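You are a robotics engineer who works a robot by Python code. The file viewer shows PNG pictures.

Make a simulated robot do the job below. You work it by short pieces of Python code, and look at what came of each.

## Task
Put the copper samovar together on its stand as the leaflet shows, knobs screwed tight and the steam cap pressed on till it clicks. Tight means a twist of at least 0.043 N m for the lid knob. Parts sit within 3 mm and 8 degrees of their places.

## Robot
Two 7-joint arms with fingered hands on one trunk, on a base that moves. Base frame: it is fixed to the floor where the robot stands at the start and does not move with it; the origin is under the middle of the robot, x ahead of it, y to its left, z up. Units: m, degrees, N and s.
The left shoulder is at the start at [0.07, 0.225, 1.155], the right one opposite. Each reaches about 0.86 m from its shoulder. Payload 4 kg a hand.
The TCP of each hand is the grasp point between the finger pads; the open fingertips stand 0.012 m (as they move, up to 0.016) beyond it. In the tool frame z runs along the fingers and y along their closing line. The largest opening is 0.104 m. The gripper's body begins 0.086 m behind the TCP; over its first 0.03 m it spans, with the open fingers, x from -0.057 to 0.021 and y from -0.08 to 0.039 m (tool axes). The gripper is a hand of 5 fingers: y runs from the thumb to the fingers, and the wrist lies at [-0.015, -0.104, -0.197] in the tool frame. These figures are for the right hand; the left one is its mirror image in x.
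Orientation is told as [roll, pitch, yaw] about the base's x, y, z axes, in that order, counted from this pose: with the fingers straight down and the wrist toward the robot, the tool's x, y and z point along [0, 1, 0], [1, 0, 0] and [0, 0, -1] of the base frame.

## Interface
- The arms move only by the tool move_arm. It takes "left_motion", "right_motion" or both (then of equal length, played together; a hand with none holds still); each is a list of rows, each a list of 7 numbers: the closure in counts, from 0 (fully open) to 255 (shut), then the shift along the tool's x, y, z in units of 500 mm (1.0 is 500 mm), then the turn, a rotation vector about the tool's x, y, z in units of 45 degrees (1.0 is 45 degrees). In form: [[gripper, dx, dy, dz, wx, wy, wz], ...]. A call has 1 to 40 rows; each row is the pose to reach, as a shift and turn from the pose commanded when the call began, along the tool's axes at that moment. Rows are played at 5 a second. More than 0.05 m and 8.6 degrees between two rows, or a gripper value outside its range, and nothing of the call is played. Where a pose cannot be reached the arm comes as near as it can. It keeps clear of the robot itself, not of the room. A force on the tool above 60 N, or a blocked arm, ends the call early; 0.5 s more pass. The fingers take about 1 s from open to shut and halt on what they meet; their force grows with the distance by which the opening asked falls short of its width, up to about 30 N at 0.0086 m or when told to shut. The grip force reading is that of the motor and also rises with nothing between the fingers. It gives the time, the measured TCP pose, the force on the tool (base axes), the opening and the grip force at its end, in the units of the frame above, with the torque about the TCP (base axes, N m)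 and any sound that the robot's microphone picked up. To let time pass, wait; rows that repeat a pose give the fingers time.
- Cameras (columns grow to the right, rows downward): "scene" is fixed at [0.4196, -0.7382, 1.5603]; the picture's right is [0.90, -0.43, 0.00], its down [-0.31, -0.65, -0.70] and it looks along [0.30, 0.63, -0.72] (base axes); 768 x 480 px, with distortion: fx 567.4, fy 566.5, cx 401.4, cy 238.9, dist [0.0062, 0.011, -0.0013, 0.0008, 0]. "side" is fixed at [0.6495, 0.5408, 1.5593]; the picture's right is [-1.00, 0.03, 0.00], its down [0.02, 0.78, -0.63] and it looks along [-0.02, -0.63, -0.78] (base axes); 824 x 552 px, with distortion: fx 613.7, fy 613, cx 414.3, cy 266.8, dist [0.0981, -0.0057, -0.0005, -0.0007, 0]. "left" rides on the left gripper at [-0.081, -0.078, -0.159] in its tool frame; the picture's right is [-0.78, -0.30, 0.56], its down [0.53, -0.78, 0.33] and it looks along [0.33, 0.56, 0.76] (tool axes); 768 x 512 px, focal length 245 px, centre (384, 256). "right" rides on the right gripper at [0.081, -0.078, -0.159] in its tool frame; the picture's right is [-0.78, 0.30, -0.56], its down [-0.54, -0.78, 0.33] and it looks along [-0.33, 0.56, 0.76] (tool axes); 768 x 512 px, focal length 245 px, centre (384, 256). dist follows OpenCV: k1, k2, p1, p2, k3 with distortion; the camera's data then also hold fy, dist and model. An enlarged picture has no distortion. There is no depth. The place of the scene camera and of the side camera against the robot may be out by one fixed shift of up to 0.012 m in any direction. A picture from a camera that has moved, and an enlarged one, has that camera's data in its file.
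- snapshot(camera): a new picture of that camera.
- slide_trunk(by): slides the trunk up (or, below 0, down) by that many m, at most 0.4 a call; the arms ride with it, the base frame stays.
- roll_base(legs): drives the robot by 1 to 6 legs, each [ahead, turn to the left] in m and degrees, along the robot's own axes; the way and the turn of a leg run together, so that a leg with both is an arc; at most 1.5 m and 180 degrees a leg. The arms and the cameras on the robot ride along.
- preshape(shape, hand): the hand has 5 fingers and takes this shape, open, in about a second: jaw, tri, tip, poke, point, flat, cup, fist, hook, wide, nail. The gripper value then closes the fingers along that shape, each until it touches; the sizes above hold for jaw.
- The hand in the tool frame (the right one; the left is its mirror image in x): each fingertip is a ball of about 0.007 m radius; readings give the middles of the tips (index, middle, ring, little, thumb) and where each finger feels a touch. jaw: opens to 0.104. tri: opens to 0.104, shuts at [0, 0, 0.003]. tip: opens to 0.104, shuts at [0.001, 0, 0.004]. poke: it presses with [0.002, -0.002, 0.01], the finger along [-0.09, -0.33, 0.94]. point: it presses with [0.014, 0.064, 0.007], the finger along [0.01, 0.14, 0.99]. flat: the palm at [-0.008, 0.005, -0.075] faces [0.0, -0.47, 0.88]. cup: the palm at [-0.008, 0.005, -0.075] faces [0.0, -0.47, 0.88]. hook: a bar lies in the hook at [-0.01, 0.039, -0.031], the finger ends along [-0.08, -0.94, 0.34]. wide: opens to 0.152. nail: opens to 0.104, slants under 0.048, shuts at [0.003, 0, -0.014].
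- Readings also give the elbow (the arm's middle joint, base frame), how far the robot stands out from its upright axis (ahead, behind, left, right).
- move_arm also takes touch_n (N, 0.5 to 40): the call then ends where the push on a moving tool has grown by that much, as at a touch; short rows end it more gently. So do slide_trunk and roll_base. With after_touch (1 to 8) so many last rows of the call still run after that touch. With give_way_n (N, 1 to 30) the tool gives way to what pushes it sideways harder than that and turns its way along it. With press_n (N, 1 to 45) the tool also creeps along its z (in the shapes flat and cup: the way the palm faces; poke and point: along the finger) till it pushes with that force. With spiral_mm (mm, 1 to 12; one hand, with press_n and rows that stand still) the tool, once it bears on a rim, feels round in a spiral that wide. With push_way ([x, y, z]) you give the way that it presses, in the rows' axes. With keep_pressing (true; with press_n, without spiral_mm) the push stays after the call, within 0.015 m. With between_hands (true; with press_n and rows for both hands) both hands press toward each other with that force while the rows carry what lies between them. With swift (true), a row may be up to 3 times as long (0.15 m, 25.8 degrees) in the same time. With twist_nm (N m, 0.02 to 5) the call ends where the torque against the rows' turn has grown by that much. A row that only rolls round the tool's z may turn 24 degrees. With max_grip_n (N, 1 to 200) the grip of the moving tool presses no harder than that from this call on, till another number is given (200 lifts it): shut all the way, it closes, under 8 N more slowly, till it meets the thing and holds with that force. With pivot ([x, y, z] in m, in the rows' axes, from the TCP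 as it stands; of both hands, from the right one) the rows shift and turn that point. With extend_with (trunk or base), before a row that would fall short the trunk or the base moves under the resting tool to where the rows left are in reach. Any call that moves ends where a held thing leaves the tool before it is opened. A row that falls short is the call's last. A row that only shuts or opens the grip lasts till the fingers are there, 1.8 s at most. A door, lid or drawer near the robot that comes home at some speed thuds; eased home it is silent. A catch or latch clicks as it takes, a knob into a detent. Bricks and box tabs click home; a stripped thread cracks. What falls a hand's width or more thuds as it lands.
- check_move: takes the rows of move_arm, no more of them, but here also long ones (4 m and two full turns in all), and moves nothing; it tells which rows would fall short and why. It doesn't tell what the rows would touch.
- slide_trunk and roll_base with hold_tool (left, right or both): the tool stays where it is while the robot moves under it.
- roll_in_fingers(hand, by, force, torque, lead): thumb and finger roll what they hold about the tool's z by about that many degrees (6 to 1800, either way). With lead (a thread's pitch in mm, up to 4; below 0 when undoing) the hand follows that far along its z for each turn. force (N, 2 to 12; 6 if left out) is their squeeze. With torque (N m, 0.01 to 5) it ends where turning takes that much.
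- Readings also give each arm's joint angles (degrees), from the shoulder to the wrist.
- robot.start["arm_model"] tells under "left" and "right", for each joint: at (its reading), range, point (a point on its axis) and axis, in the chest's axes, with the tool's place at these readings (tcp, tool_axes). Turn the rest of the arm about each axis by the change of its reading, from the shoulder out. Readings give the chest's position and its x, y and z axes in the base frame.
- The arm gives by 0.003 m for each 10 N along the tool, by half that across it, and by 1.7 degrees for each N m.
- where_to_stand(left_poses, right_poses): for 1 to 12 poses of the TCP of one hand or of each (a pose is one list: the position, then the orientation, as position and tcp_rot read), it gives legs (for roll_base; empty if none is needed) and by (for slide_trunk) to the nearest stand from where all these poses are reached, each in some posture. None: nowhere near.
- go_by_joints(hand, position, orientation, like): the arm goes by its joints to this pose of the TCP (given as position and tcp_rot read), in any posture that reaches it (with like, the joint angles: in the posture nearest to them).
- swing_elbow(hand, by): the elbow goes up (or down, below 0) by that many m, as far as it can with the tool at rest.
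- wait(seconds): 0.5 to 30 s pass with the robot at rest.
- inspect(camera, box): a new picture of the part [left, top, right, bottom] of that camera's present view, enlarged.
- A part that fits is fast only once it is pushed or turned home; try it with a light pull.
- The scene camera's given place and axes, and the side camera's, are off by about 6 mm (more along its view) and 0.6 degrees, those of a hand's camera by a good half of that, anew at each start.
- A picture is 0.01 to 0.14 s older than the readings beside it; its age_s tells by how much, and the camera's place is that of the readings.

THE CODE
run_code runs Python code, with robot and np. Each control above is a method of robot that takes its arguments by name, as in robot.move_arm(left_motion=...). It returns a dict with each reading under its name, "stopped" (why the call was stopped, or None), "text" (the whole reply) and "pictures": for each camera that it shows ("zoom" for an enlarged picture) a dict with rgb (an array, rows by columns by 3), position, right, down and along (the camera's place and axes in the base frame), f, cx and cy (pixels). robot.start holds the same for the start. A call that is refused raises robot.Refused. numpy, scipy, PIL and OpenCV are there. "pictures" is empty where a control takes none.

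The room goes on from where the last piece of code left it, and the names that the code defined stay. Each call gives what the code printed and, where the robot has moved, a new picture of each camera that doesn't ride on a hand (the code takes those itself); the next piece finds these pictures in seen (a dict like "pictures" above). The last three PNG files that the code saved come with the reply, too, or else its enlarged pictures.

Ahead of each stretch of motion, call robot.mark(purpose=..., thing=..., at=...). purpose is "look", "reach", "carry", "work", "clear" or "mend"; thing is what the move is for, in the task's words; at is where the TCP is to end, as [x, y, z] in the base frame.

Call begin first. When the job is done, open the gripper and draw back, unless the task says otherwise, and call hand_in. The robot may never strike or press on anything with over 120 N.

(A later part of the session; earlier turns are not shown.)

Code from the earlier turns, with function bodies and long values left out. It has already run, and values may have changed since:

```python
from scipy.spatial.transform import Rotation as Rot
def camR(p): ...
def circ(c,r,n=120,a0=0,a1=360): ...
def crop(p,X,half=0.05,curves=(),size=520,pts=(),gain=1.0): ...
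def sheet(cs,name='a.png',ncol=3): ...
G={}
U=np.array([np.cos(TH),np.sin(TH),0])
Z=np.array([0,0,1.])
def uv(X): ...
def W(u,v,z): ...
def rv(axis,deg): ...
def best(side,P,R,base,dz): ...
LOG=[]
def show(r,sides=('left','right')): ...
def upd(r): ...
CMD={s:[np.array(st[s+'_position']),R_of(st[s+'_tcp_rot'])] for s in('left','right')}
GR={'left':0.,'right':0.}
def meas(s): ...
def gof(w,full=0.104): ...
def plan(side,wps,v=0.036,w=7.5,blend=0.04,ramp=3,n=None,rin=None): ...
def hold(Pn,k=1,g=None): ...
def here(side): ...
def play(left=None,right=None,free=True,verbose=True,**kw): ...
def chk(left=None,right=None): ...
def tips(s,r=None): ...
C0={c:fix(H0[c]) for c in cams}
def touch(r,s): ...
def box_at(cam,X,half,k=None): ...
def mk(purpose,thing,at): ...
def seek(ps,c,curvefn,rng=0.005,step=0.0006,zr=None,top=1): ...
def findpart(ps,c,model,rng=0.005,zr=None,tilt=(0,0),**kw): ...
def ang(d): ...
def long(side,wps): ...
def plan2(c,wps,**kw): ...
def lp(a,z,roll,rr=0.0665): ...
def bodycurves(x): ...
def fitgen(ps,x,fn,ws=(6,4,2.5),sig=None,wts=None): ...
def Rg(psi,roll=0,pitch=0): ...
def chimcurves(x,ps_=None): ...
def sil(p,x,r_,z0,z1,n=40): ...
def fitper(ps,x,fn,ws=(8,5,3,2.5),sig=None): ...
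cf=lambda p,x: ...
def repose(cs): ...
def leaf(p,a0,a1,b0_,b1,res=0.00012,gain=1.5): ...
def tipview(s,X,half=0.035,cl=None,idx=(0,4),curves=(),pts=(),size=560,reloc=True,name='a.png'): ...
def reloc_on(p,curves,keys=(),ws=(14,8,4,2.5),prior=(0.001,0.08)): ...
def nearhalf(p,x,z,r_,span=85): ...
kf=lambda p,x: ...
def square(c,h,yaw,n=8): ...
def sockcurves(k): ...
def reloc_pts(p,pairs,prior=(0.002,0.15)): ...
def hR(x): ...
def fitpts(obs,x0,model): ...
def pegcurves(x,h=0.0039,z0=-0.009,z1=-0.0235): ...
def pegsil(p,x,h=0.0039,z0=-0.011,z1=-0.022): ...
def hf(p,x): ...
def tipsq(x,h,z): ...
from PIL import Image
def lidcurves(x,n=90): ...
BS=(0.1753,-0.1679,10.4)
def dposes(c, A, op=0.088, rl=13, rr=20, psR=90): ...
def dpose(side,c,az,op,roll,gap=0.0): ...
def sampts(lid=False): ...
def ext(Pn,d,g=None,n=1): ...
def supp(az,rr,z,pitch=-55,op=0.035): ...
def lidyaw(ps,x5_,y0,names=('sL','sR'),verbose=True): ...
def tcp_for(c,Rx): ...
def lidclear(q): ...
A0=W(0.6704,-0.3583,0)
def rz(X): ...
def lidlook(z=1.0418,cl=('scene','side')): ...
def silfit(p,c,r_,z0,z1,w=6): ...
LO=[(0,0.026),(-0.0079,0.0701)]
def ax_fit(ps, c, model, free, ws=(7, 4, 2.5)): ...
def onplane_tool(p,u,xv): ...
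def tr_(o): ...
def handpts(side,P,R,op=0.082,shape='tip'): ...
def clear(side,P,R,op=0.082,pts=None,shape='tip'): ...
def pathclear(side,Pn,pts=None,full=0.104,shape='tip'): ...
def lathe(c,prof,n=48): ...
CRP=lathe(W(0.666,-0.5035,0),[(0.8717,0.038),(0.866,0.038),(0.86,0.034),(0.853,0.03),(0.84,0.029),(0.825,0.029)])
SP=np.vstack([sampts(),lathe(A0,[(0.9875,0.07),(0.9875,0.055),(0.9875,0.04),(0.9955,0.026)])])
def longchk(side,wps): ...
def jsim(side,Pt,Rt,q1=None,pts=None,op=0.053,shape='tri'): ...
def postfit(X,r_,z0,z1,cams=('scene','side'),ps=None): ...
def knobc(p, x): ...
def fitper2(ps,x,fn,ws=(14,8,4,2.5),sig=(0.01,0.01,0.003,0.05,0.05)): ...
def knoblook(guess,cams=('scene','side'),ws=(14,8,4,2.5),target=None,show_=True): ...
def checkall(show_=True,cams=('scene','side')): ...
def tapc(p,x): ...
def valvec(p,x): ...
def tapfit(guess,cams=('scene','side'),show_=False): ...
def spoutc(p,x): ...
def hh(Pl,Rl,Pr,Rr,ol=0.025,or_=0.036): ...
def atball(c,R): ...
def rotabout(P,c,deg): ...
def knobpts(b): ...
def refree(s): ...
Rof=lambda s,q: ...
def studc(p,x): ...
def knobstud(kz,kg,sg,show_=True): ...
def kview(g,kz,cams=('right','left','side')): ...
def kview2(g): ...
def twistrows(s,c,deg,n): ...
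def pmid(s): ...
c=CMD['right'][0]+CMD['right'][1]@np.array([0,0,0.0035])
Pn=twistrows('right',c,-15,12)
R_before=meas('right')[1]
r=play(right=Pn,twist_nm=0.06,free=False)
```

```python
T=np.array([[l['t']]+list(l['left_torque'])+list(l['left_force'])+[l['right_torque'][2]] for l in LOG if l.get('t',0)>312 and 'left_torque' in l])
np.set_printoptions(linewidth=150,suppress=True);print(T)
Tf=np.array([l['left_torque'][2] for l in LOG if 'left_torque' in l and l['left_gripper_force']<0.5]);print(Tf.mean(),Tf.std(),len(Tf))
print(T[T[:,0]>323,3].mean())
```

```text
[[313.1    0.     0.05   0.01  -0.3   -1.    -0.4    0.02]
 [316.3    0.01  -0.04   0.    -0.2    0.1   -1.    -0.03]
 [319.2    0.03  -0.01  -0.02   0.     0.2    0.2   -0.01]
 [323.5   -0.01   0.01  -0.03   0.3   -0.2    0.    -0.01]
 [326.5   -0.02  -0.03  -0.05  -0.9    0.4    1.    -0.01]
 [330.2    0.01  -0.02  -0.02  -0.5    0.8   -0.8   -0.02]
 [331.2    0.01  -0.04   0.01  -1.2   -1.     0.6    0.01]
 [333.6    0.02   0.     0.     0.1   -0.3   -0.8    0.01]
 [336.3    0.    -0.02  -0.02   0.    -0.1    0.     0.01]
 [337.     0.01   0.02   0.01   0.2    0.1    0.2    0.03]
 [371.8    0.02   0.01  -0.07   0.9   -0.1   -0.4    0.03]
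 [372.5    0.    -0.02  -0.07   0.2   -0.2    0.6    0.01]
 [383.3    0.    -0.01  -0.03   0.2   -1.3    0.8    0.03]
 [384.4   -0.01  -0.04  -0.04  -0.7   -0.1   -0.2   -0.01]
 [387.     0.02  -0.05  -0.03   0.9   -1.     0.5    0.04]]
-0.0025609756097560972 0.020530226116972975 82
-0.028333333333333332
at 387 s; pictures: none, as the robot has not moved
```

```python
c=CMD['left'][0]+CMD['left'][1]@np.array([0,-0.0003,0.0033])
Pn=twistrows('left',c,-36,28)
print(pathclear('left',Pn,SP)[::3]);chk(left=Pn)
mk('work','lid knob',Pn[-1][:3])
R_before=meas('left')[1]
r=play(left=Pn,twist_nm=0.11,free=False);touch(r,'right');touch(r,'left')
print('turned',np.degrees(Rot.from_matrix(meas('left')[1]@R_before.T).as_rotvec()).round(1),'right T',r['right_torque'],r['right_force'])
c=W(0.6697,-0.3567,0.9955);L=findpart([box_at(k,c,0.08) for k in('side','left','right')],c,LO,rng=0.003,zr=0.001,tsig=10)
```

```text
[10.9, 11.0, 11.1, 11.3, 11.1, 10.9, 10.8, 10.3, 9.4, 8.5]
check 28 rows: every row is in reach
left fingertips at the last pose, as now bent (base frame): [[0.752, -0.046, 1.005], [0.752, 0.001, 1.052], [0.758, 0.018, 1.047], [0.762, 0.029, 1.044], [0.72, -0.031, 1.007]]
left meas-target mm(uvz) [ 1.9  1.8 -0. ] deg [-0.27 -0.22 26.1 ]
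t 390.6 stopped: stopped in row 9 (left hand): the torque grew by the amount asked; the commanded pose is now the measured one
  left uv [ 0.6726 -0.3051  1.0085] rot [-35.2, -0.4, 0.6] F [1.4, 1.0, 1.0] T [0.04, 0.0, 0.08] open 0.0183 gf 8.9 q [49.6, 35.6, -60.5, 97.6, 53.5, -47.5, 56.0] elb [0.46 0.12 1.14]
  >> ["left joints allow a turn about the tool's z of: [20.0, -160.0]", 'stopped in row 9 (left hand): the torque grew by the amount asked; the commanded pose is now the measured one']
   right_fingertips: [[0.0005, 0.0162, 0.004], [-0.008, -0.0013, -0.0598], [-0.0243, -0.0051, -0.0649], [-0.0373, -0.0064, -0.071], [0.0004, -0.0181, 0.0022]]
   right_touch: [[-0.0008, 0.012, 0.0039], -, -, -, [-0.0006, -0.0125, 0.0032]]
   left_fingertips: [[0.0008, 0.0163, 0.0026], [0.0084, -0.0042, -0.059], [0.0247, -0.0049, -0.0645], [0.0367, -0.0061, -0.0704], [0.0003, -0.0172, 0.0026]]
   left_touch: [[-0.0004, 0.0129, 0.0031], -, -, -, [0.0003, -0.0123, 0.0033]]
turned [ 0.1 -0.2 -9.9] right T [0.0, 0.01, 0.02] [-1.0, -0.4, -0.3]
fit uvz [ 0.6687 -0.3584  0.9941] tilt about u,v deg [-0.14  0.26] inl 0.64 402
at 391 s; pictures: scene, side, 1016_zoom.png, 1018_zoom.png, 1020_zoom.png
```

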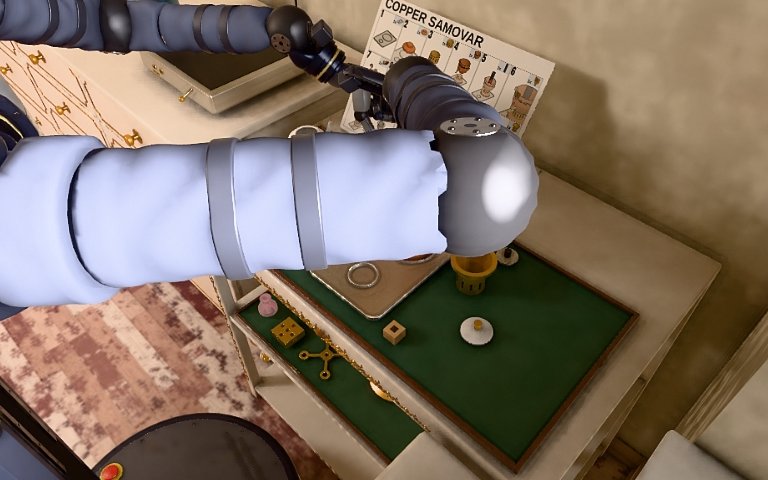

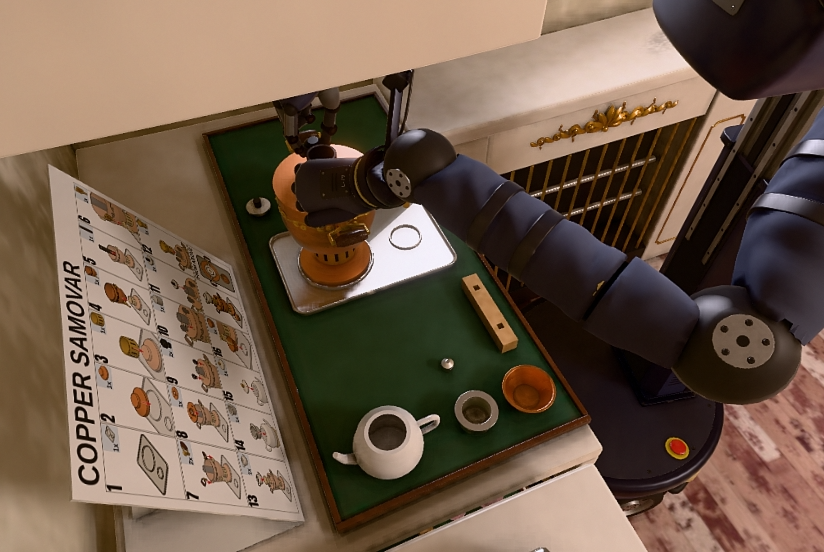

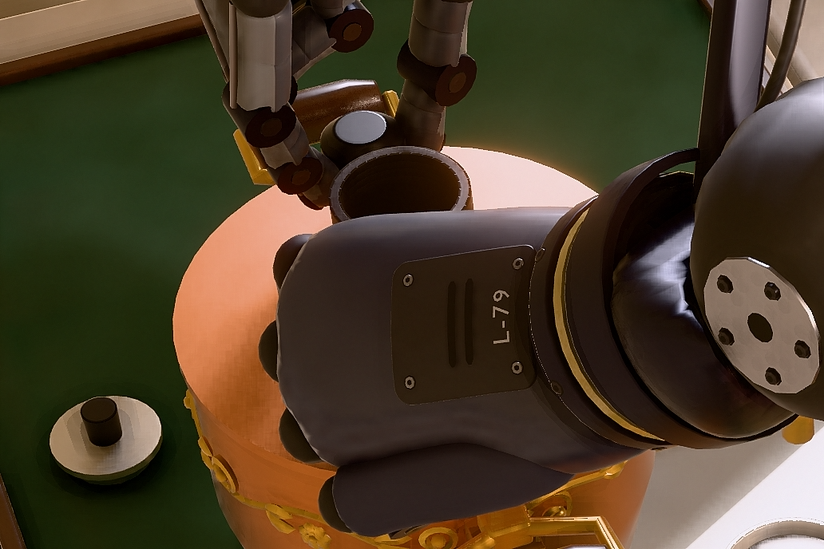

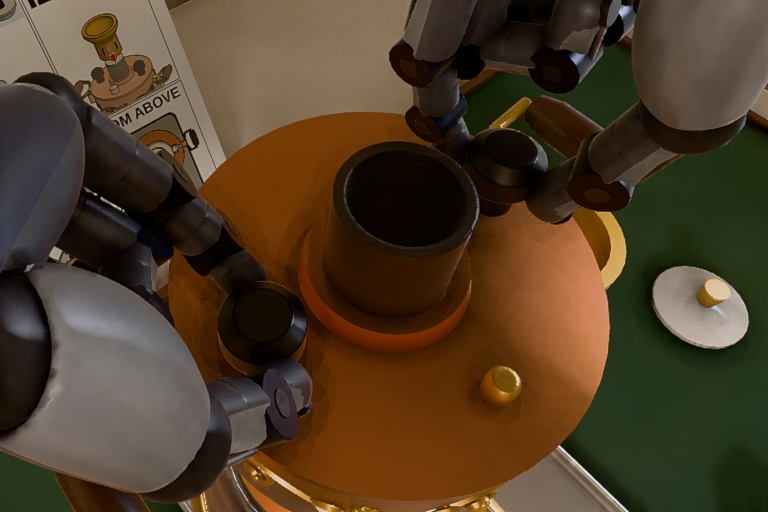

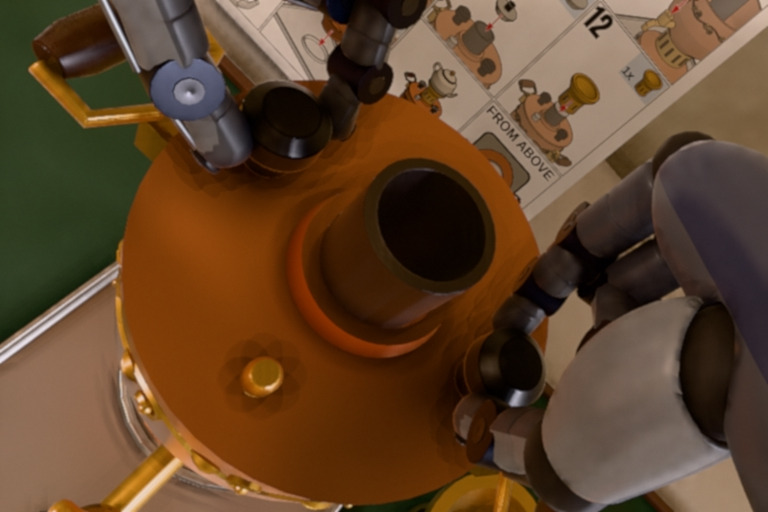

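```python
def ventc(p,x):
    a=np.degrees(np.arctan2(p['position'][1]-x[1],p['position'][0]-x[0]))
    return sil(p,x,0.005,0.0005,0.006,12)+[circ(x[:3],0.005,20,a-70,a+70)]
out=[]
for cam in('right','left'):
    R_={}
    for nm,g_,fn in[('L',W(0.6715,-0.3075,0.9878),knobc),('R',W(0.6672,-0.406,0.9878),knobc),('V',W(0.6195,-0.355,0.9876),ventc)]:
        p=box_at(cam,g_+Z*0.008,0.025)
        x=seek([p],g_,lambda c:fn(p,np.r_[c,0,0]),0.004,zr=1e-5) if False else g_
        x=fitper2([p],np.r_[x,0,0],fn,ws=(22,14,8,4,2.5),sig=(0.01,0.01,0.00002,0.001,0.001));R_[nm]=x[:3]
        out.append(crop(p,x[:3]+Z*0.008,0.024,fn(p,x),size=420,gain=2))
    ce=(R_['L']+R_['R'])/2;print(cam,'centre',uv(ce).round(4),'yaw knobs',round(ang(R_['L']-R_['R'])-90,2),'yaw vent',round(ang(ce-R_['V']),2))
sheet(out,'a.png',3)
p=box_at('side',W(0.667,-0.406,1.0),0.03);fitper2([p],np.r_[W(0.6672,-0.406,0.9878),0,0],knobc,ws=(14,8,4,2.5),sig=(0.01,0.01,0.00002,0.001,0.001))
print(uv(pmid('left')).round(4),uv(pmid('right')).round(4))
for cam in('left','right'):
    p=box_at(cam,W(0.5725,-0.356,0.93),0.03);fitper2([p],np.r_[W(0.572,-0.356,0.9298),0,0],valvec,ws=(20,12,7,4,2.5),sig=(0.01,0.01,0.00002,0.001,0.001))
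p=box_at('scene',W(0.551,-0.356,0.89),0.03);xs=fitper2([p],np.r_[W(0.551,-0.356,0.8873),0,0],spoutc,ws=(20,12,7,4,2.5),sig=(0.01,0.01,0.00002,0.001,0.001))
p2=box_at('side',W(0.551,-0.356,0.89),0.03);xs2=fitper2([p2],np.r_[W(0.551,-0.356,0.8873),0,0],spoutc,ws=(20,12,7,4,2.5),sig=(0.01,0.01,0.00002,0.001,0.001))
sheet([crop(p,xs[:3],0.03,spoutc(p,xs),size=500,gain=1.7),crop(p2,xs[:3],0.03,spoutc(p2,xs2),size=500,gain=1.7)],'b.png',2)
```

```text
fit [ 0.6703 -0.3099  0.9878] tilt [-0. -0.] inl 0.91
fit [ 0.6657 -0.4072  0.9878] tilt [ 0. -0.] inl 0.81
fit [ 0.6192 -0.3562  0.9876] tilt [-0.  0.] inl 1.0
right centre [ 0.668  -0.3585  0.9878] yaw knobs -2.66 yaw vent -2.68
fit [ 0.6707 -0.3087  0.9878] tilt [0. 0.] inl 0.73
fit [ 0.6664 -0.406   0.9878] tilt [0. 0.] inl 0.85
fit [ 0.6199 -0.3553  0.9876] tilt [0. 0.] inl 0.98
left centre [ 0.6685 -0.3574  0.9878] yaw knobs -2.53 yaw vent -2.45
fit [ 0.667  -0.4069  0.9878] tilt [ 0. -0.] inl 0.61
[ 0.6719 -0.306   1.0061] [ 0.6661 -0.4039  1.0049]
fit [ 0.5712 -0.3567  0.9298] tilt [-0.  0.] inl 0.98
fit [ 0.5717 -0.3578  0.9298] tilt [0. 0.] inl 0.84
code148:14: RuntimeWarning: Mean of empty slice.
  print('fit',uv(x[:3]).round(4),'tilt',np.degrees(uv([x[3],x[4],0]))[:2].round(1),'inl',(np.abs(rr)<1.5).mean().round(2))
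numpy/_core/_methods.py:144: RuntimeWarning: invalid value encountered in scalar divide
  ret = ret.dtype.type(ret / rcount)
fit [ 0.551  -0.356   0.8873] tilt [0. 0.] inl nan
fit [ 0.5491 -0.356   0.8873] tilt [-0. -0.] inl 0.84
at 391 s; pictures: a.png, b.png
```

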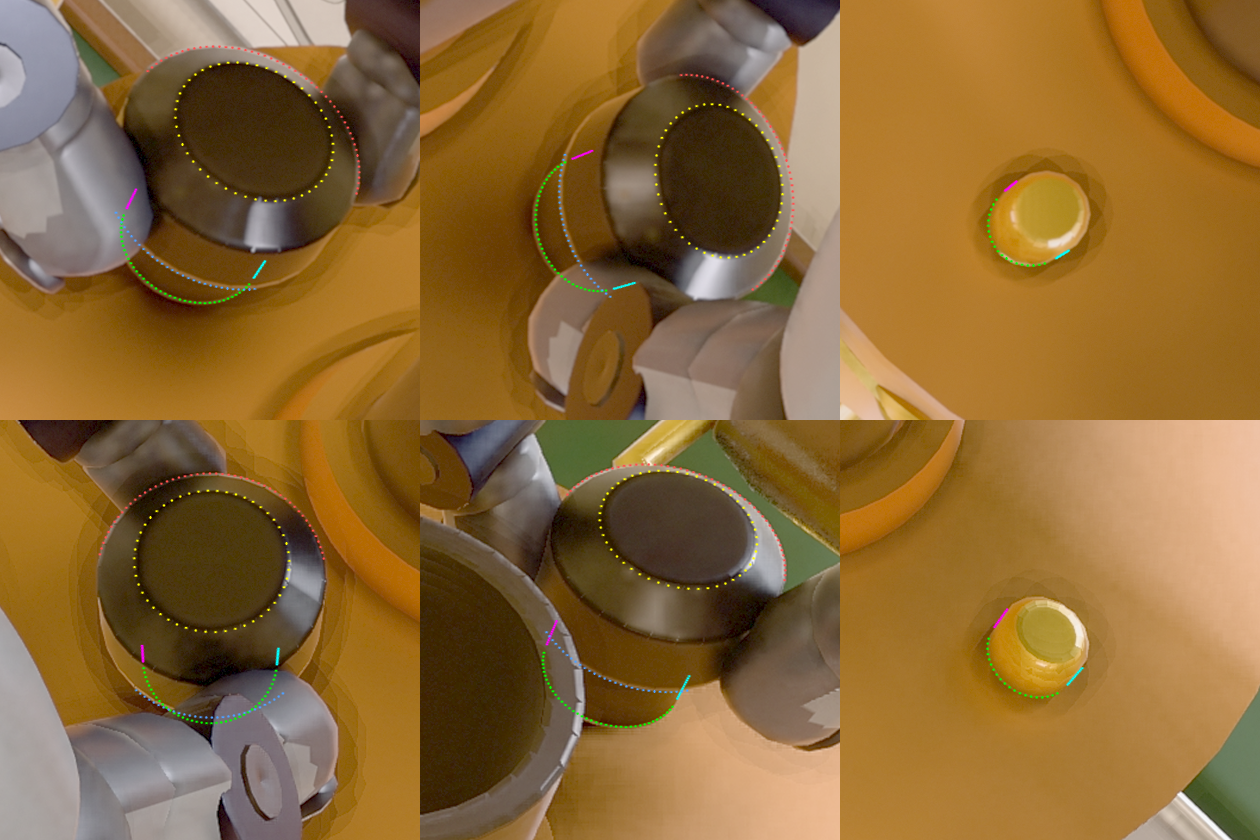

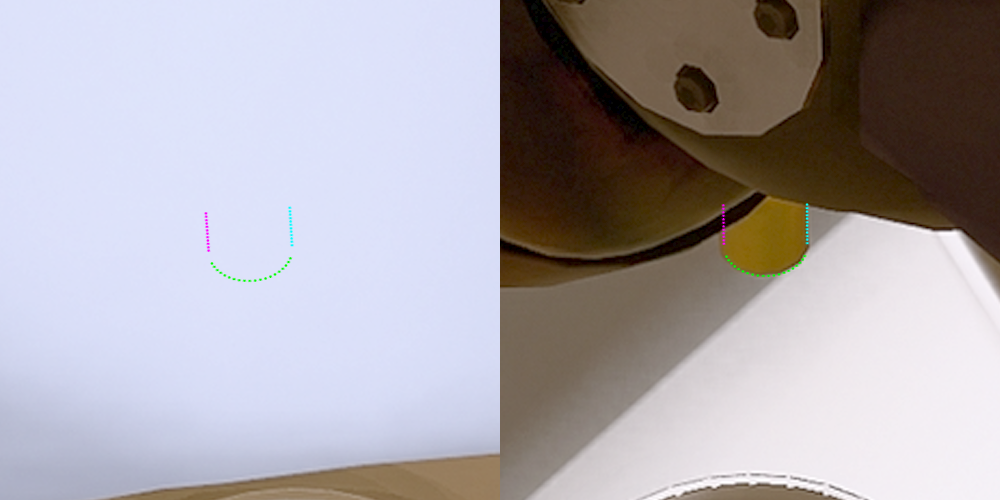

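```python
CAP=W(0.5897,-0.1136,0.8083);DMP=W(0.7538,-0.5162,0.8186)
cs=[crop(box_at('side',CAP,0.02),CAP+Z*0.008,0.018,size=450,gain=1.4),crop(box_at('scene',CAP,0.02),CAP+Z*0.008,0.018,size=450,gain=1.4),
    crop(box_at('side',DMP,0.03),DMP,0.03,size=450,gain=1.8),crop(box_at('scene',DMP,0.03),DMP,0.03,size=450,gain=1.8)]
sheet(cs,'a.png',4)
z=robot.inspect(camera='side',box=[60,230,280,500])['pictures']['zoom'];Image.fromarray(np.rot90(np.asarray(z['rgb']),-1).copy()).save('b.png')
print(type(C0),C0.keys() if hasattr(C0,'keys') else '');print({k:(uv(v[:3]).round(4).tolist(),np.round(v[3:],4).tolist()) for k,v in G.items()})
```

```text
<class 'dict'> dict_keys(['scene', 'side', 'left', 'right'])
{'bigring': ([0.6703, -0.3584, 0.8166], [0.0595]), 'smallring': ([0.5504, -0.3589, 0.8167], [0.0266]), 'foot_top': ([0.6707, -0.3585, 0.8474], [0.0263]), 'foot_rim': ([0.6707, -0.3585, 0.8233], [0.055]), 'neck_o': ([0.6704, -0.3588, 0.8733], [0.0325]), 'neck_i': ([0.6704, -0.3588, 0.8733], [0.0283]), 'crown_o': ([0.666, -0.5035, 0.8717], [0.038]), 'crown_i': ([0.666, -0.5035, 0.8717], [0.0303]), 'lid_o': ([0.6852, -0.1908, 0.8185], [0.0701]), 'lid_hole': ([0.6853, -0.1907, 0.8265], [0.0207]), 'lid_col': ([0.6852, -0.1907, 0.8264], [0.026]), 'chim_o': ([0.6706, -0.3581, 1.0296], [0.0199]), 'chim_i': ([0.6706, -0.3581, 1.0296], [0.0163]), 'str_o': ([0.5893, -0.0286, 0.8362], [0.028]), 'str_i': ([0.5889, -0.0291, 0.8349], [0.0189]), 'bowl_o': ([0.5115, -0.03, 0.8355], [0.0349]), 'tplid_o': ([0.5911, -0.5737, 0.8169], [0.026]), 'damp_o': ([0.7538, -0.5162, 0.8186], [0.0201]), 'pot_i': ([0.7095, -0.0319, 0.8702], [0.0229]), 'pot_o': ([0.7105, -0.0331, 0.8715], [0.0296]), 'body_o': ([0.6707, -0.3583, 0.9835], [0.0679]), 'body_i': ([0.6707, -0.3583, 0.9835], [0.0642]), 'bigring_i':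 ([0.6703, -0.3586, 0.8168], [0.0574]), 'smallring_i': ([0.5504, -0.3589, 0.8169], [0.0245])}
at 391 s; pictures: a.png, b.png
```

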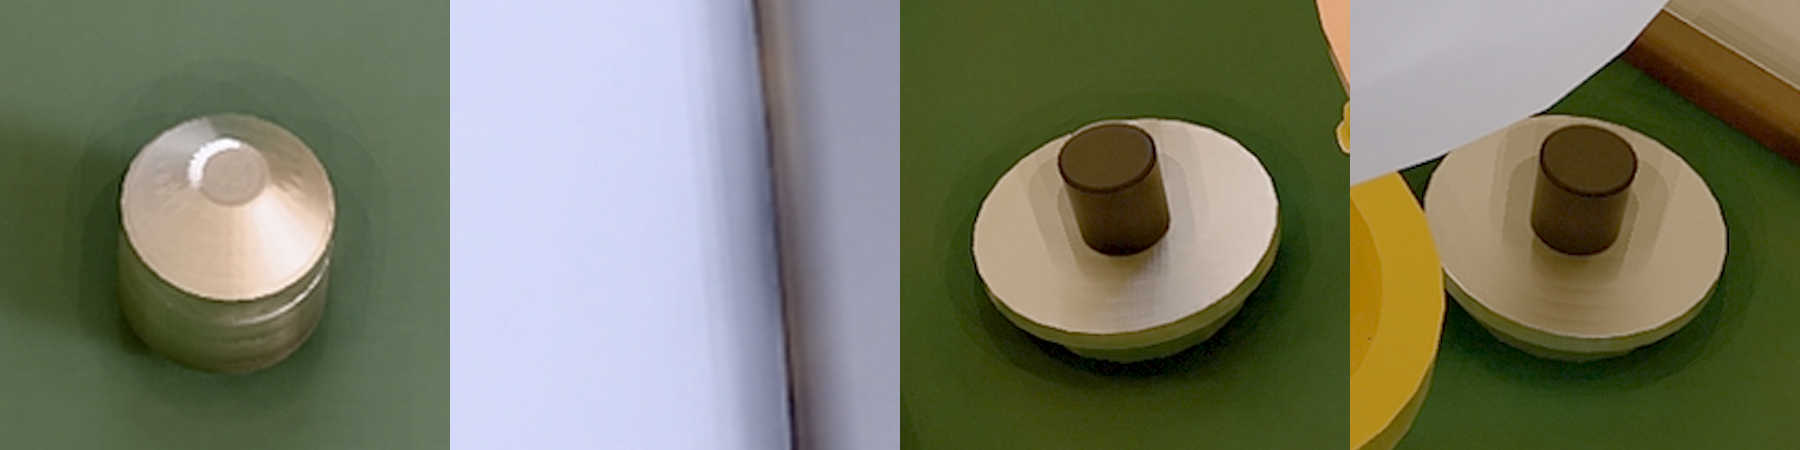

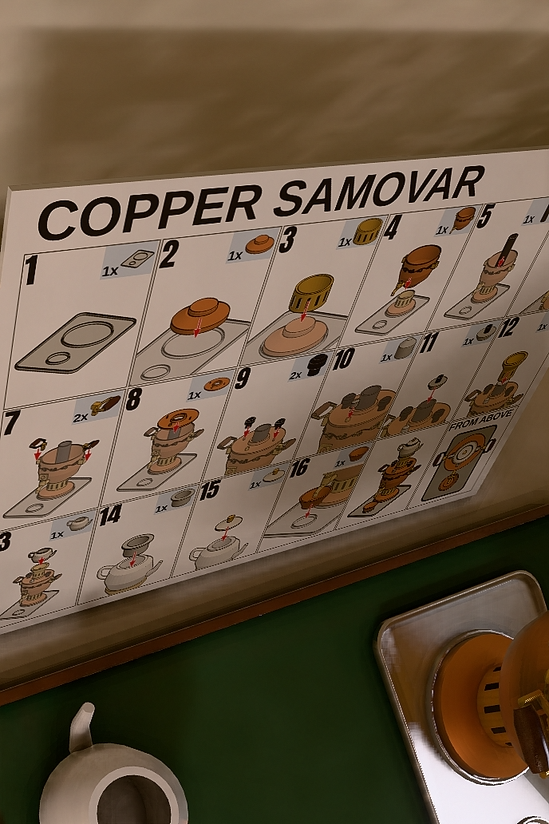

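```python
SPK=np.vstack([SP,knobpts(W(0.6704,-0.3091,0.9878)),knobpts(W(0.6704,-0.4075,0.9878))])
SPK_hi=SPK[SPK[:,2]>0.9885]
cv_=W(0.6211,-0.3583,0.9967)
for ps in(-100,-90,-75,-60):
    print(ps,[(ro,clear('left',atball(cv_,Rg(ps,ro)),Rg(ps,ro),0.028,SPK_hi)[0],round(best('left',atball(cv_,Rg(ps,ro)),Rg(ps,ro),BS,0.147)[0])) for ro in(15,20,25,30)])
for ps in(0,-20,-40,-60):
    m,q,e=best('left',atball(CAP+Z*0.009,Rg(ps,25)),Rg(ps,25),BS,0.147);print(ps,round(m),q.round(0),uv(e).round(2))
m,q,e=best('left',atball(cv_,Rg(-85,25)),Rg(-85,25),BS,0.147);print('vent',round(m),q.round(0),uv(e).round(2))
ALLP=np.vstack([SPK,CRP]);cd=W(0.7538,-0.5162,0.8278)
for ps in(30,45,60,75,90):
    R=Rg(ps);m,q,e=best('right',atball(cd,R),R,BS,0.147);X,rr=handpts('right',atball(cd,R),R,0.024);print(ps,clear('right',atball(cd,R),R,0.024,ALLP),round(m),q.round(0),'umax',round((X@U+rr).max(),3))
for ps in(0,20,45,60,90):
    R=Rg(ps);m,q,e=best('right',atball(W(0.6704,-0.3583,1.042),R),R,BS,0.147);print('chim',ps,round(m),q.round(0),uv(e).round(2))
```

```text
-100 [(15, 12.9, 49), (20, 16.6, 47), (25, 16.9, 43), (30, 16.9, 40)]
-90 [(15, 10.2, 47), (20, 13.8, 44), (25, 17.6, 41), (30, 20.4, 38)]
-75 [(15, 6.4, 44), (20, 10.1, 41), (25, 13.8, 40), (30, 15.0, 38)]
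-60 [(15, 3.3, 43), (20, 6.5, 41), (25, 9.3, 41), (30, 9.3, 39)]
0 29 [  4.  11. -32. 101. -30. -86.  35.] [0.26 0.03 0.98]
-20 37 [  8.  28. -44. 107. -15. -77.  34.] [0.3  0.11 1.01]
-40 33 [ 31.  47. -77. 111.  -3. -63.  45.] [0.38 0.18 1.1 ]
-60 34 [ 37.  54. -83. 110.   1. -43.  33.] [0.39 0.21 1.13]
vent 40 [ 62.  24. -78. 104.  41. -59.  -1.] [0.51 0.05 1.16]
30 (-10.1, 90, [0.645, -0.473, 0.977]) 32 [ 64.  18. -89.  34. 108. -33. -41.] umax 0.809
Traceback (most recent call last):
  File "code189", line 11, in <module>
    R=Rg(ps);m,q,e=best('right',atball(cd,R),R,BS,0.147);X,rr=handpts('right',atball(cd,R),R,0.024);print(ps,clear('right',atball(cd,R),R,0.024,ALLP),round(m),q.round(0),'umax',round((X@U+rr).max(),3))
                                                                                                                                                               ^^^^^^^
AttributeError: 'NoneType' object has no attribute 'round'
at 391 s; pictures: none, as the robot has not moved
```

```python
for ps in(-10,5,20,35,50,70,90):
    o=[]
    for ro in(-35,-20,0,20,30,40):
        R=Rg(ps,ro);m,q,e=best('right',atball(cd,R),R,BS,0.147)
        o.append((ro,clear('right',atball(cd,R),R,0.024,ALLP)[0],round(m)))
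    print(ps,o)
for ps,ro in((0,0),(20,0),(0,25),(20,25),(45,25),(70,25)):
    R=Rg(ps,ro);m,q,e=best('right',atball(W(0.6704,-0.3583,1.042),R),R,BS,0.147);print('chim',ps,ro,round(m),q.round(0),uv(e).round(2))
print(len(CRP),len(SP))
```

```text
-10 [(-35, -40.2, 24), (-20, -33.0, 34), (0, -23.6, 44), (20, 1.0, 46), (30, 10.6, 40), (40, 13.5, 29)]
5 [(-35, -34.5, 34), (-20, -26.1, 40), (0, -13.5, 45), (20, 15.0, 31), (30, 21.7, -99), (40, 26.1, -99)]
20 [(-35, -35.2, 41), (-20, -24.3, 44), (0, -22.3, 40), (20, 25.5, -99), (30, 30.8, -99), (40, 34.9, -99)]
35 [(-35, -20.2, 47), (-20, 2.3, 47), (0, -2.9, 27), (20, 33.8, -99), (30, 38.3, -99), (40, 38.8, -99)]
50 [(-35, -7.3, 50), (-20, 7.8, 47), (0, 24.3, -99), (20, 40.9, -99), (30, 43.4, -99), (40, 43.5, -99)]
70 [(-35, 2.4, 50), (-20, 17.9, 30), (0, 36.8, -99), (20, 49.6, -99), (30, 50.3, -99), (40, 50.4, -99)]
90 [(-35, 0.5, 29), (-20, 16.8, -99), (0, 37.2, -99), (20, 50.1, -99), (30, 51.6, -99), (40, 51.7, -99)]
chim 0 0 45 [  91.   24. -102.   98.   53.  -64.   74.] [ 0.4  -0.63  1.3 ]
chim 20 0 48 [ 82.  29. -90.  96.  58. -58.  44.] [ 0.39 -0.65  1.26]
chim 0 25 46 [ 60.  33. -64.  98.  53. -60.  57.] [ 0.34 -0.66  1.17]
chim 20 25 56 [ 74.  34. -81.  88.  85. -46.  26.] [ 0.36 -0.68  1.23]
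chim 45 25 50 [ 75.  27. -79.  69. 110. -60. -16.] [ 0.39 -0.64  1.23]
chim 70 25 34 [ 82.  13. -90.  44. 130. -78. -50.] [ 0.43 -0.57  1.26]
288 750
at 391 s; pictures: none, as the robot has not moved
```

```python
for ps in(55,60,65):
    o=[]
    for ro in(-12,-16,-20):
        R=Rg(ps,ro);m,q,e=best('right',atball(cd,R),R,BS,0.147)
        o.append((ro,clear('right',atball(cd,R),R,0.024,ALLP),round(m),q[3].round(0) if q is not None else None))
    print(ps,o)
def capc(p,x):
    a=np.degrees(np.arctan2(p['position'][1]-x[1],p['position'][0]-x[0]));R=Rot.from_rotvec([x[3],x[4],0]).as_matrix()
    return sil(p,x,0.0086,0.001,0.0095,14)+[circ([0,0,0],0.0086,30,a-70,a+70)@R.T+x[:3],circ([0,0,0.0112],0.0086,50)@R.T+x[:3],circ([0,0,0.0163],0.0027,20)@R.T+x[:3]]
p=box_at('side',CAP,0.02);xc=fitper2([p],np.r_[CAP,0,0],capc,ws=(10,6,4,2.5),sig=(0.01,0.01,0.00002,0.001,0.001))
def dampc(p,x):  # x: centre of the disc's top
    a=np.degrees(np.arctan2(p['position'][1]-x[1],p['position'][0]-x[0]));R=Rot.from_rotvec([x[3],x[4],0]).as_matrix()
    return sil(p,x,0.005,0.001,0.011,14)+[circ([0,0,0],0.0201,80)@R.T+x[:3],circ([0,0,0.0138],0.0049,30)@R.T+x[:3],circ([0,0,0],0.005,16,a-70,a+70)@R.T+x[:3]]
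pd=[box_at(k,DMP,0.03) for k in('side','scene')];xd=fitper2(pd,np.r_[DMP,0,0],dampc,ws=(8,5,3,2.5),sig=(0.01,0.01,0.003,0.001,0.001))
sheet([crop(p,CAP+Z*0.008,0.016,capc(p,xc),size=560,gain=1.4)]+[crop(q,DMP,0.028,dampc(q,xd)+[circ(np.r_[xd[:2],0.8083],0.0155,60)],size=560,gain=1.8) for q in pd],'a.png',3)
```

```text
55 [(-12, (18.0, 19, [0.699, -0.522, 0.872]), 31, np.float64(33.0)), (-16, (13.9, 19, [0.699, -0.522, 0.872]), 38, np.float64(40.0)), (-20, (9.8, 19, [0.699, -0.522, 0.872]), 44, np.float64(46.0))]
60 [(-12, (20.6, 19, [0.699, -0.522, 0.872]), 24, np.float64(26.0)), (-16, (16.4, 19, [0.699, -0.522, 0.872]), 34, np.float64(36.0)), (-20, (12.3, 19, [0.699, -0.522, 0.872]), 40, np.float64(42.0))]
65 [(-12, (23.3, 19, [0.699, -0.522, 0.872]), 13, np.float64(15.0)), (-16, (19.1, 19, [0.699, -0.522, 0.872]), 28, np.float64(30.0)), (-20, (15.0, 19, [0.699, -0.522, 0.872]), 36, np.float64(38.0))]
fit [ 0.5897 -0.1133  0.8083] tilt [ 0. -0.] inl 0.88
fit [ 0.7538 -0.5162  0.8187] tilt [0. 0.] inl 0.6
at 391 s; pictures: a.png
```

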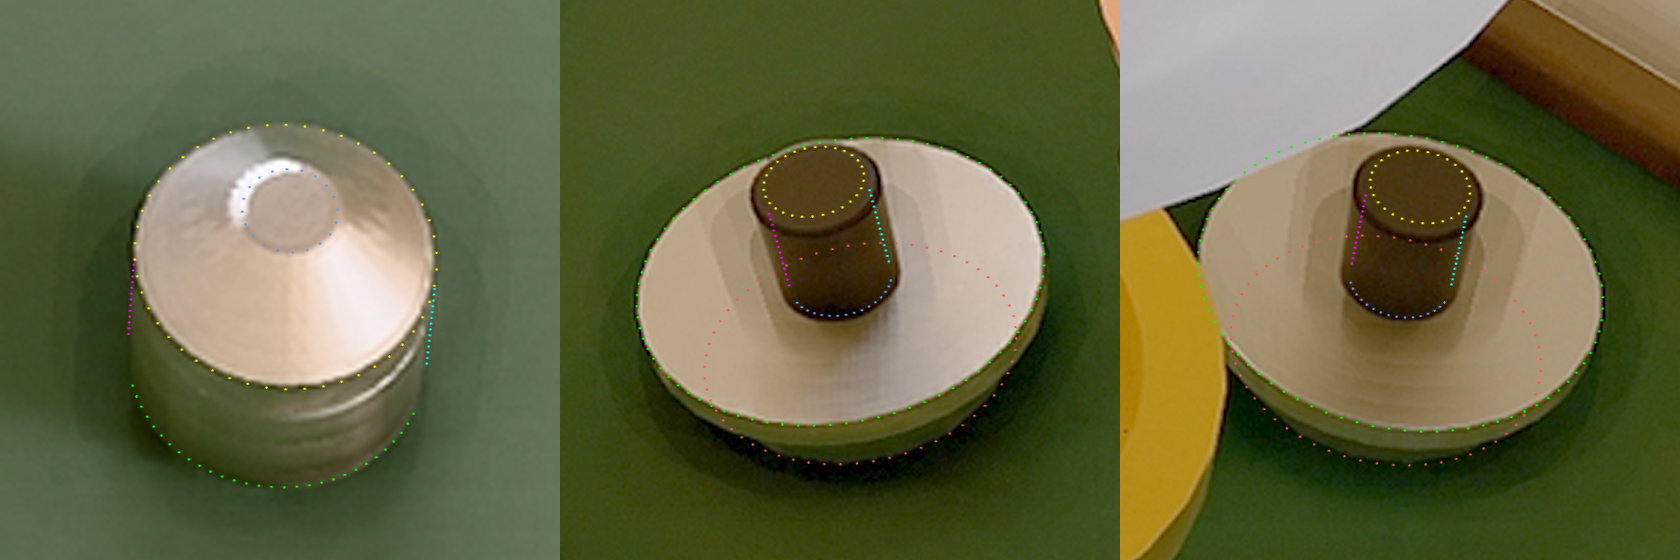

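```python
def corr(s,d,deg,n=3):
    p0,R0_=CMD[s];c=p0+R0_@np.array([0,0,0.0033]);o=[]
    for t in np.linspace(0,1,n+1)[1:]:
        Rz=rv(Z,deg*t);o.append(np.r_[c+d*t+Rz@(p0-c),Rot.from_matrix(R0_.T@Rz@R0_).as_rotvec(),GR[s]])
    return np.array(o)
PL=hold(hold(corr('left',W(-0.0008,-0.0004,0),5.5),1),2,gof(0.036));PR=hold(hold(corr('right',W(0.0036,-0.0005,0),4.5),1),2,gof(0.034))
mk('mend','samovar lid',PR[-1][:3])
r=play(PL,PR);touch(r,'left');touch(r,'right')
for cam in('right','left'):
    R_={}
    for nm,g_,fn in[('L',W(0.6704,-0.309,0.9878),knobc),('R',W(0.670,-0.407,0.9878),knobc),('V',W(0.621,-0.358,0.9876),ventc)]:
        p=box_at(cam,g_+Z*0.008,0.025)
        x=fitper2([p],np.r_[g_,0,0],fn,ws=(22,14,8,4,2.5),sig=(0.01,0.01,0.00002,0.001,0.001));R_[nm]=x[:3]
    ce=(R_['L']+R_['R'])/2;print(cam,'centre',uv(ce).round(4),'yaw knobs',round(ang(R_['L']-R_['R'])-90,2),'yaw vent',round(ang(ce-R_['V']),2))
sheet([crop(box_at(k,A0+Z*1.0,0.09),A0+Z*1.0,0.09,size=600,gain=1.6) for k in('left','right')],'a.png',2)
```

```text
left meas-target mm(uvz) [-0.7 -1.4 -0.8] deg [0.22 0.04 0.1 ]
right meas-target mm(uvz) [-0.6  0.  -0.6] deg [0.25 0.19 0.1 ]
t 393.0 stopped: None
  left uv [ 0.671  -0.3068  1.0077] rot [-35.0, -0.3, 6.2] F [-0.6, -0.4, 0.1] T [0.01, -0.01, 0.04] open 0.0349 gf 0.0 q [47.6, 35.0, -59.1, 100.6, 45.0, -50.3, 65.3] elb [0.46 0.12 1.12]
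  right uv [ 0.6702 -0.4048  1.0076] rot [0.0, 0.4, 41.0] F [-0.4, 0.0, 0.1] T [0.03, 0.0, -0.02] open 0.0333 gf 0.0 q [91.2, 31.8, -109.5, 94.2, 62.0, -42.2, 47.4] elb [ 0.38 -0.67  1.31]
  >> ["left joints allow a turn about the tool's z of: [30.0, -150.0]", "right joints allow a turn about the tool's z of: [160.0, -110.0]"]
   left_mean force: [-0.08, -0.11, 0.21]
   left_fingertips: [[-0.0001, 0.0244, 0.0035], [0.0083, -0.005, -0.0484], [0.025, -0.0064, -0.0559], [0.0363, -0.0082, -0.0618], [0.0, -0.0266, 0.0028]]
   right_mean force: [-0.13, -0.1, 0.05]
   right_fingertips: [[0.0003, 0.0237, 0.0045], [-0.0094, -0.004, -0.0469], [-0.0247, -0.0058, -0.0578], [-0.0362, -0.0081, -0.0628], [-0.0001, -0.026, 0.0031]]
Traceback (most recent call last):
  File "code192", line 12, in <module>
    p=box_at(cam,g_+Z*0.008,0.025)
  File "code30", line 12, in box_at
    base={'scene':scf,'side':sdf}.get(cam) or fix(dict(robot.snapshot(camera=cam)['pictures'][cam]),cam)
                                              ~~~^^^^^^^^^^^^^^^^^^^^^^^^^^^^^^^^^^^^^^^^^^^^^^^^^^^^^^^
  File "code11", line 5, in fix
    cam=cam or p['cam']; q=corr(p,CAL[cam]); q['cam']=cam
                           ~~~~^^^^^^^^^^^^
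TypeError: corr() missing 1 required positional argument: 'deg'
at 393 s; pictures: scene, side
```

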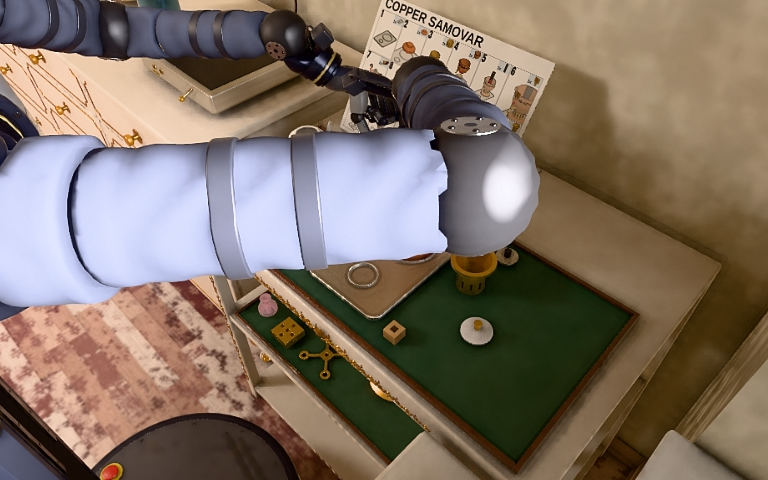

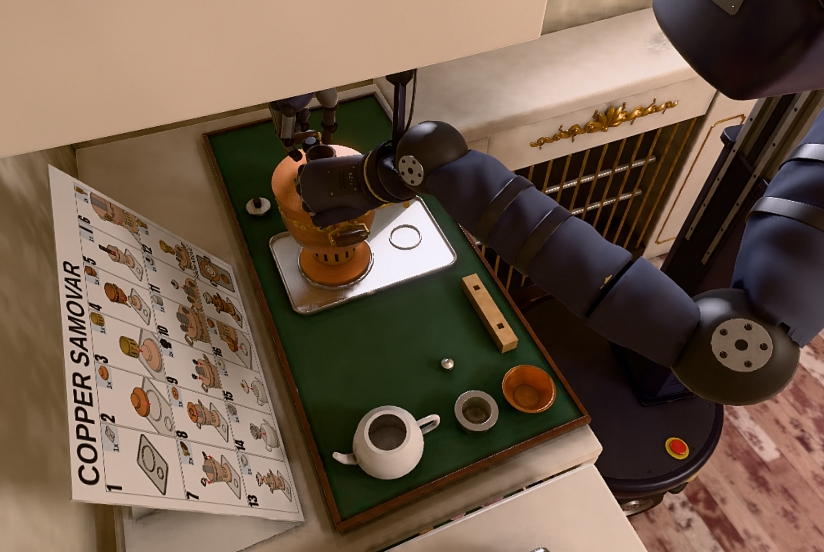

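```python
import linecache,ast
for k in list(linecache.cache):
    if k.startswith('code'):
        src=''.join(linecache.getlines(k))
        if 'def corr(' in src:
            try: t_=ast.parse(src)
            except Exception: continue
            for n_ in t_.body:
                if isinstance(n_,ast.FunctionDef) and n_.name=='corr': print(k);print(ast.get_source_segment(src,n_))
```

```text
code10
code192
at 393 s; pictures: none, as the robot has not moved
```

```python
def corr(p,x):
    q=dict(p);R=camR(p);q['position']=np.array(p['position'])+R.T@x[:3]
    R2=Rot.from_rotvec(x[3:6]).as_matrix().T@R
    q['right'],q['down'],q['along']=R2;return q
import types,dis
def _globs(co):
    s_={i.argval for i in dis.get_instructions(co) if i.opname=='LOAD_GLOBAL'}
    for c_ in co.co_consts:
        if isinstance(c_,types.CodeType): s_|=_globs(c_)
    return s_
def nameclash(since=156):
    new=set()
    for k in list(linecache.cache):
        if k.startswith('code') and k[4:].isdigit() and int(k[4:])>=since:
            try: new|={i.argval for i in dis.get_instructions(compile(''.join(linecache.getlines(k)),'x','exec')) if i.opname=='STORE_NAME'}
            except Exception: pass
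    for n_,f_ in list(globals().items()):
        if isinstance(f_,types.FunctionType) and f_.__code__.co_filename.startswith('code') and int(f_.__code__.co_filename[4:])<since:
            cl=_globs(f_.__code__)&new
            if cl: print(n_,cl)
nameclash()
def lidpose(cams=('right','left')):
    for cam in cams:
        R_={}
        for nm,g_,fn in[('L',W(0.6704,-0.309,0.9878),knobc),('R',W(0.670,-0.407,0.9878),knobc),('V',W(0.621,-0.358,0.9876),ventc)]:
            p=box_at(cam,g_+Z*0.008,0.025)
            x=fitper2([p],np.r_[g_,0,0],fn,ws=(22,14,8,4,2.5),sig=(0.01,0.01,0.00002,0.001,0.001));R_[nm]=x[:3]
        ce=(R_['L']+R_['R'])/2;print(cam,'centre',uv(ce).round(4),'yaw knobs',round(ang(R_['L']-R_['R'])-90,2),'yaw vent',round(ang(ce-R_['V']),2))
lidpose()
sheet([crop(box_at(k,A0+Z*1.0,0.09),A0+Z*1.0,0.09,size=600,gain=1.6) for k in('left','right')],'a.png',2)
```

```text
fix {'corr'}
localize {'corr'}
runBA {'corr'}
leaf {'A_'}
reloc_pts {'corr'}
tcp_for {'off'}
lidclear {'R', 'off'}
fit [ 0.6699 -0.3099  0.9878] tilt [0. 0.] inl 0.81
fit [ 0.6697 -0.4082  0.9878] tilt [-0. -0.] inl 0.85
fit [ 0.6206 -0.359   0.9876] tilt [-0.  0.] inl 0.98
right centre [ 0.6698 -0.359   0.9878] yaw knobs -0.11 yaw vent -0.08
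fit [ 0.6694 -0.308   0.9878] tilt [0.  0.1] inl 0.89
fit [ 0.6695 -0.4062  0.9878] tilt [-0.   0.1] inl 0.84
fit [ 0.6206 -0.357   0.9876] tilt [0. 0.] inl 1.0
left centre [ 0.6694 -0.3571  0.9878] yaw knobs 0.04 yaw vent -0.09
at 393 s; pictures: a.png
```

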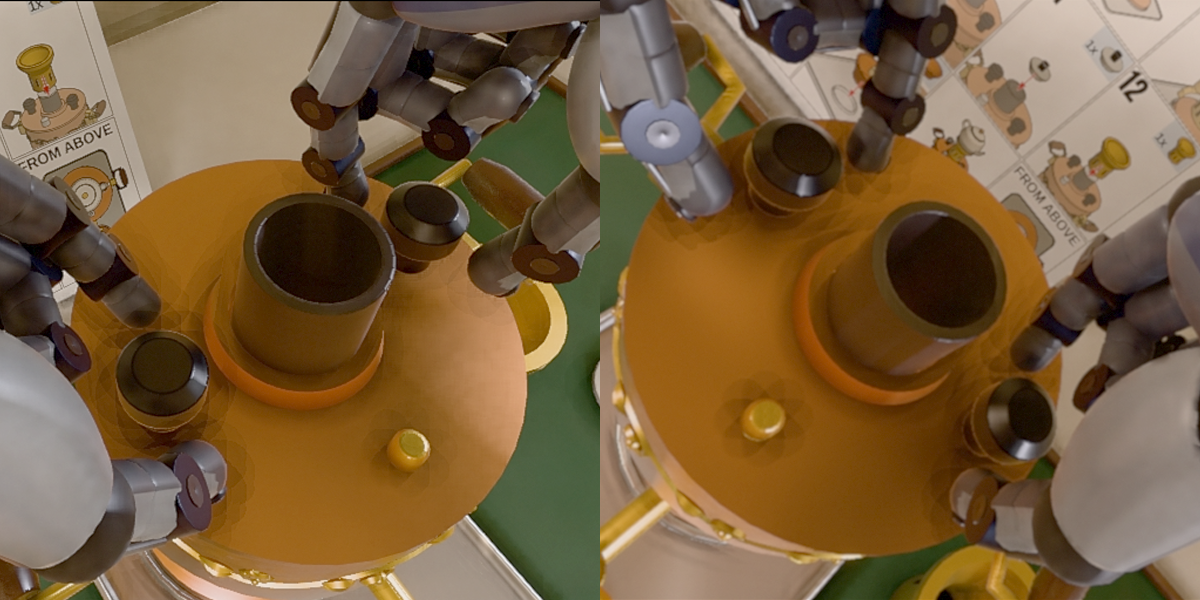

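```python
CAP=W(0.5897,-0.1135,0.8083)
Rc=Rg(-35,25);Rd=Rg(58,-16)
pl0,pr0=CMD['left'][0],CMD['right'][0]
wl=[(pl0+W(0,0.012,0.028),None,None),(W(0.635,-0.20,1.02),Rg(-24,-12),None),(atball(CAP+Z*0.075,Rc),Rg(-35,23),gof(0.031)),(atball(CAP+Z*0.03,Rc),Rc,gof(0.031))]
wr=[(pr0+W(0,-0.008,0.03),None,None),(W(0.735,-0.515,1.04),Rg(45,-6),None),(atball(cd+Z*0.08,Rd),Rd,gof(0.026)),(atball(cd+Z*0.022,Rd),Rd,gof(0.026))]
PL=plan('left',wl,v=0.03,w=7,blend=[0.018,0.06,0.03]);PR=plan('right',wr,v=0.03,w=7,blend=[0.018,0.06,0.03]);N=max(len(PL),len(PR))
PL=plan('left',wl,v=0.03,w=7,blend=[0.018,0.06,0.03],n=N);PR=plan('right',wr,v=0.03,w=7,blend=[0.018,0.06,0.03],n=N)
print(N,pathclear('left',PL,ALLP),pathclear('right',PR,ALLP),sep='\n');chk(PL,PR)
```

```text
15
[5.8, 11.5, 18.7, 29.9, 29.7, 33.0, 38.5, 49.2, 54.4, 63.4, 74.3, 86.8, 93.9, 99.0, 102.0]
[4.3, 10.3, 22.6, 37.7, 45.7, 53.4, 58.5, 58.2, 55.6, 45.4, 33.3, 23.7, 22.5, 24.2, 25.3]
check 15 rows: every row is in reach
left fingertips at the last pose, as now bent (base frame): [[0.614, 0.106, 0.838], [0.582, 0.098, 0.889], [0.583, 0.111, 0.903], [0.583, 0.118, 0.913], [0.564, 0.117, 0.839]]
right fingertips at the last pose, as now bent (base frame): [[0.895, -0.177, 0.85], [0.885, -0.204, 0.901], [0.897, -0.208, 0.915], [0.906, -0.211, 0.924], [0.886, -0.226, 0.85]]
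at 393 s; pictures: scene, side
```

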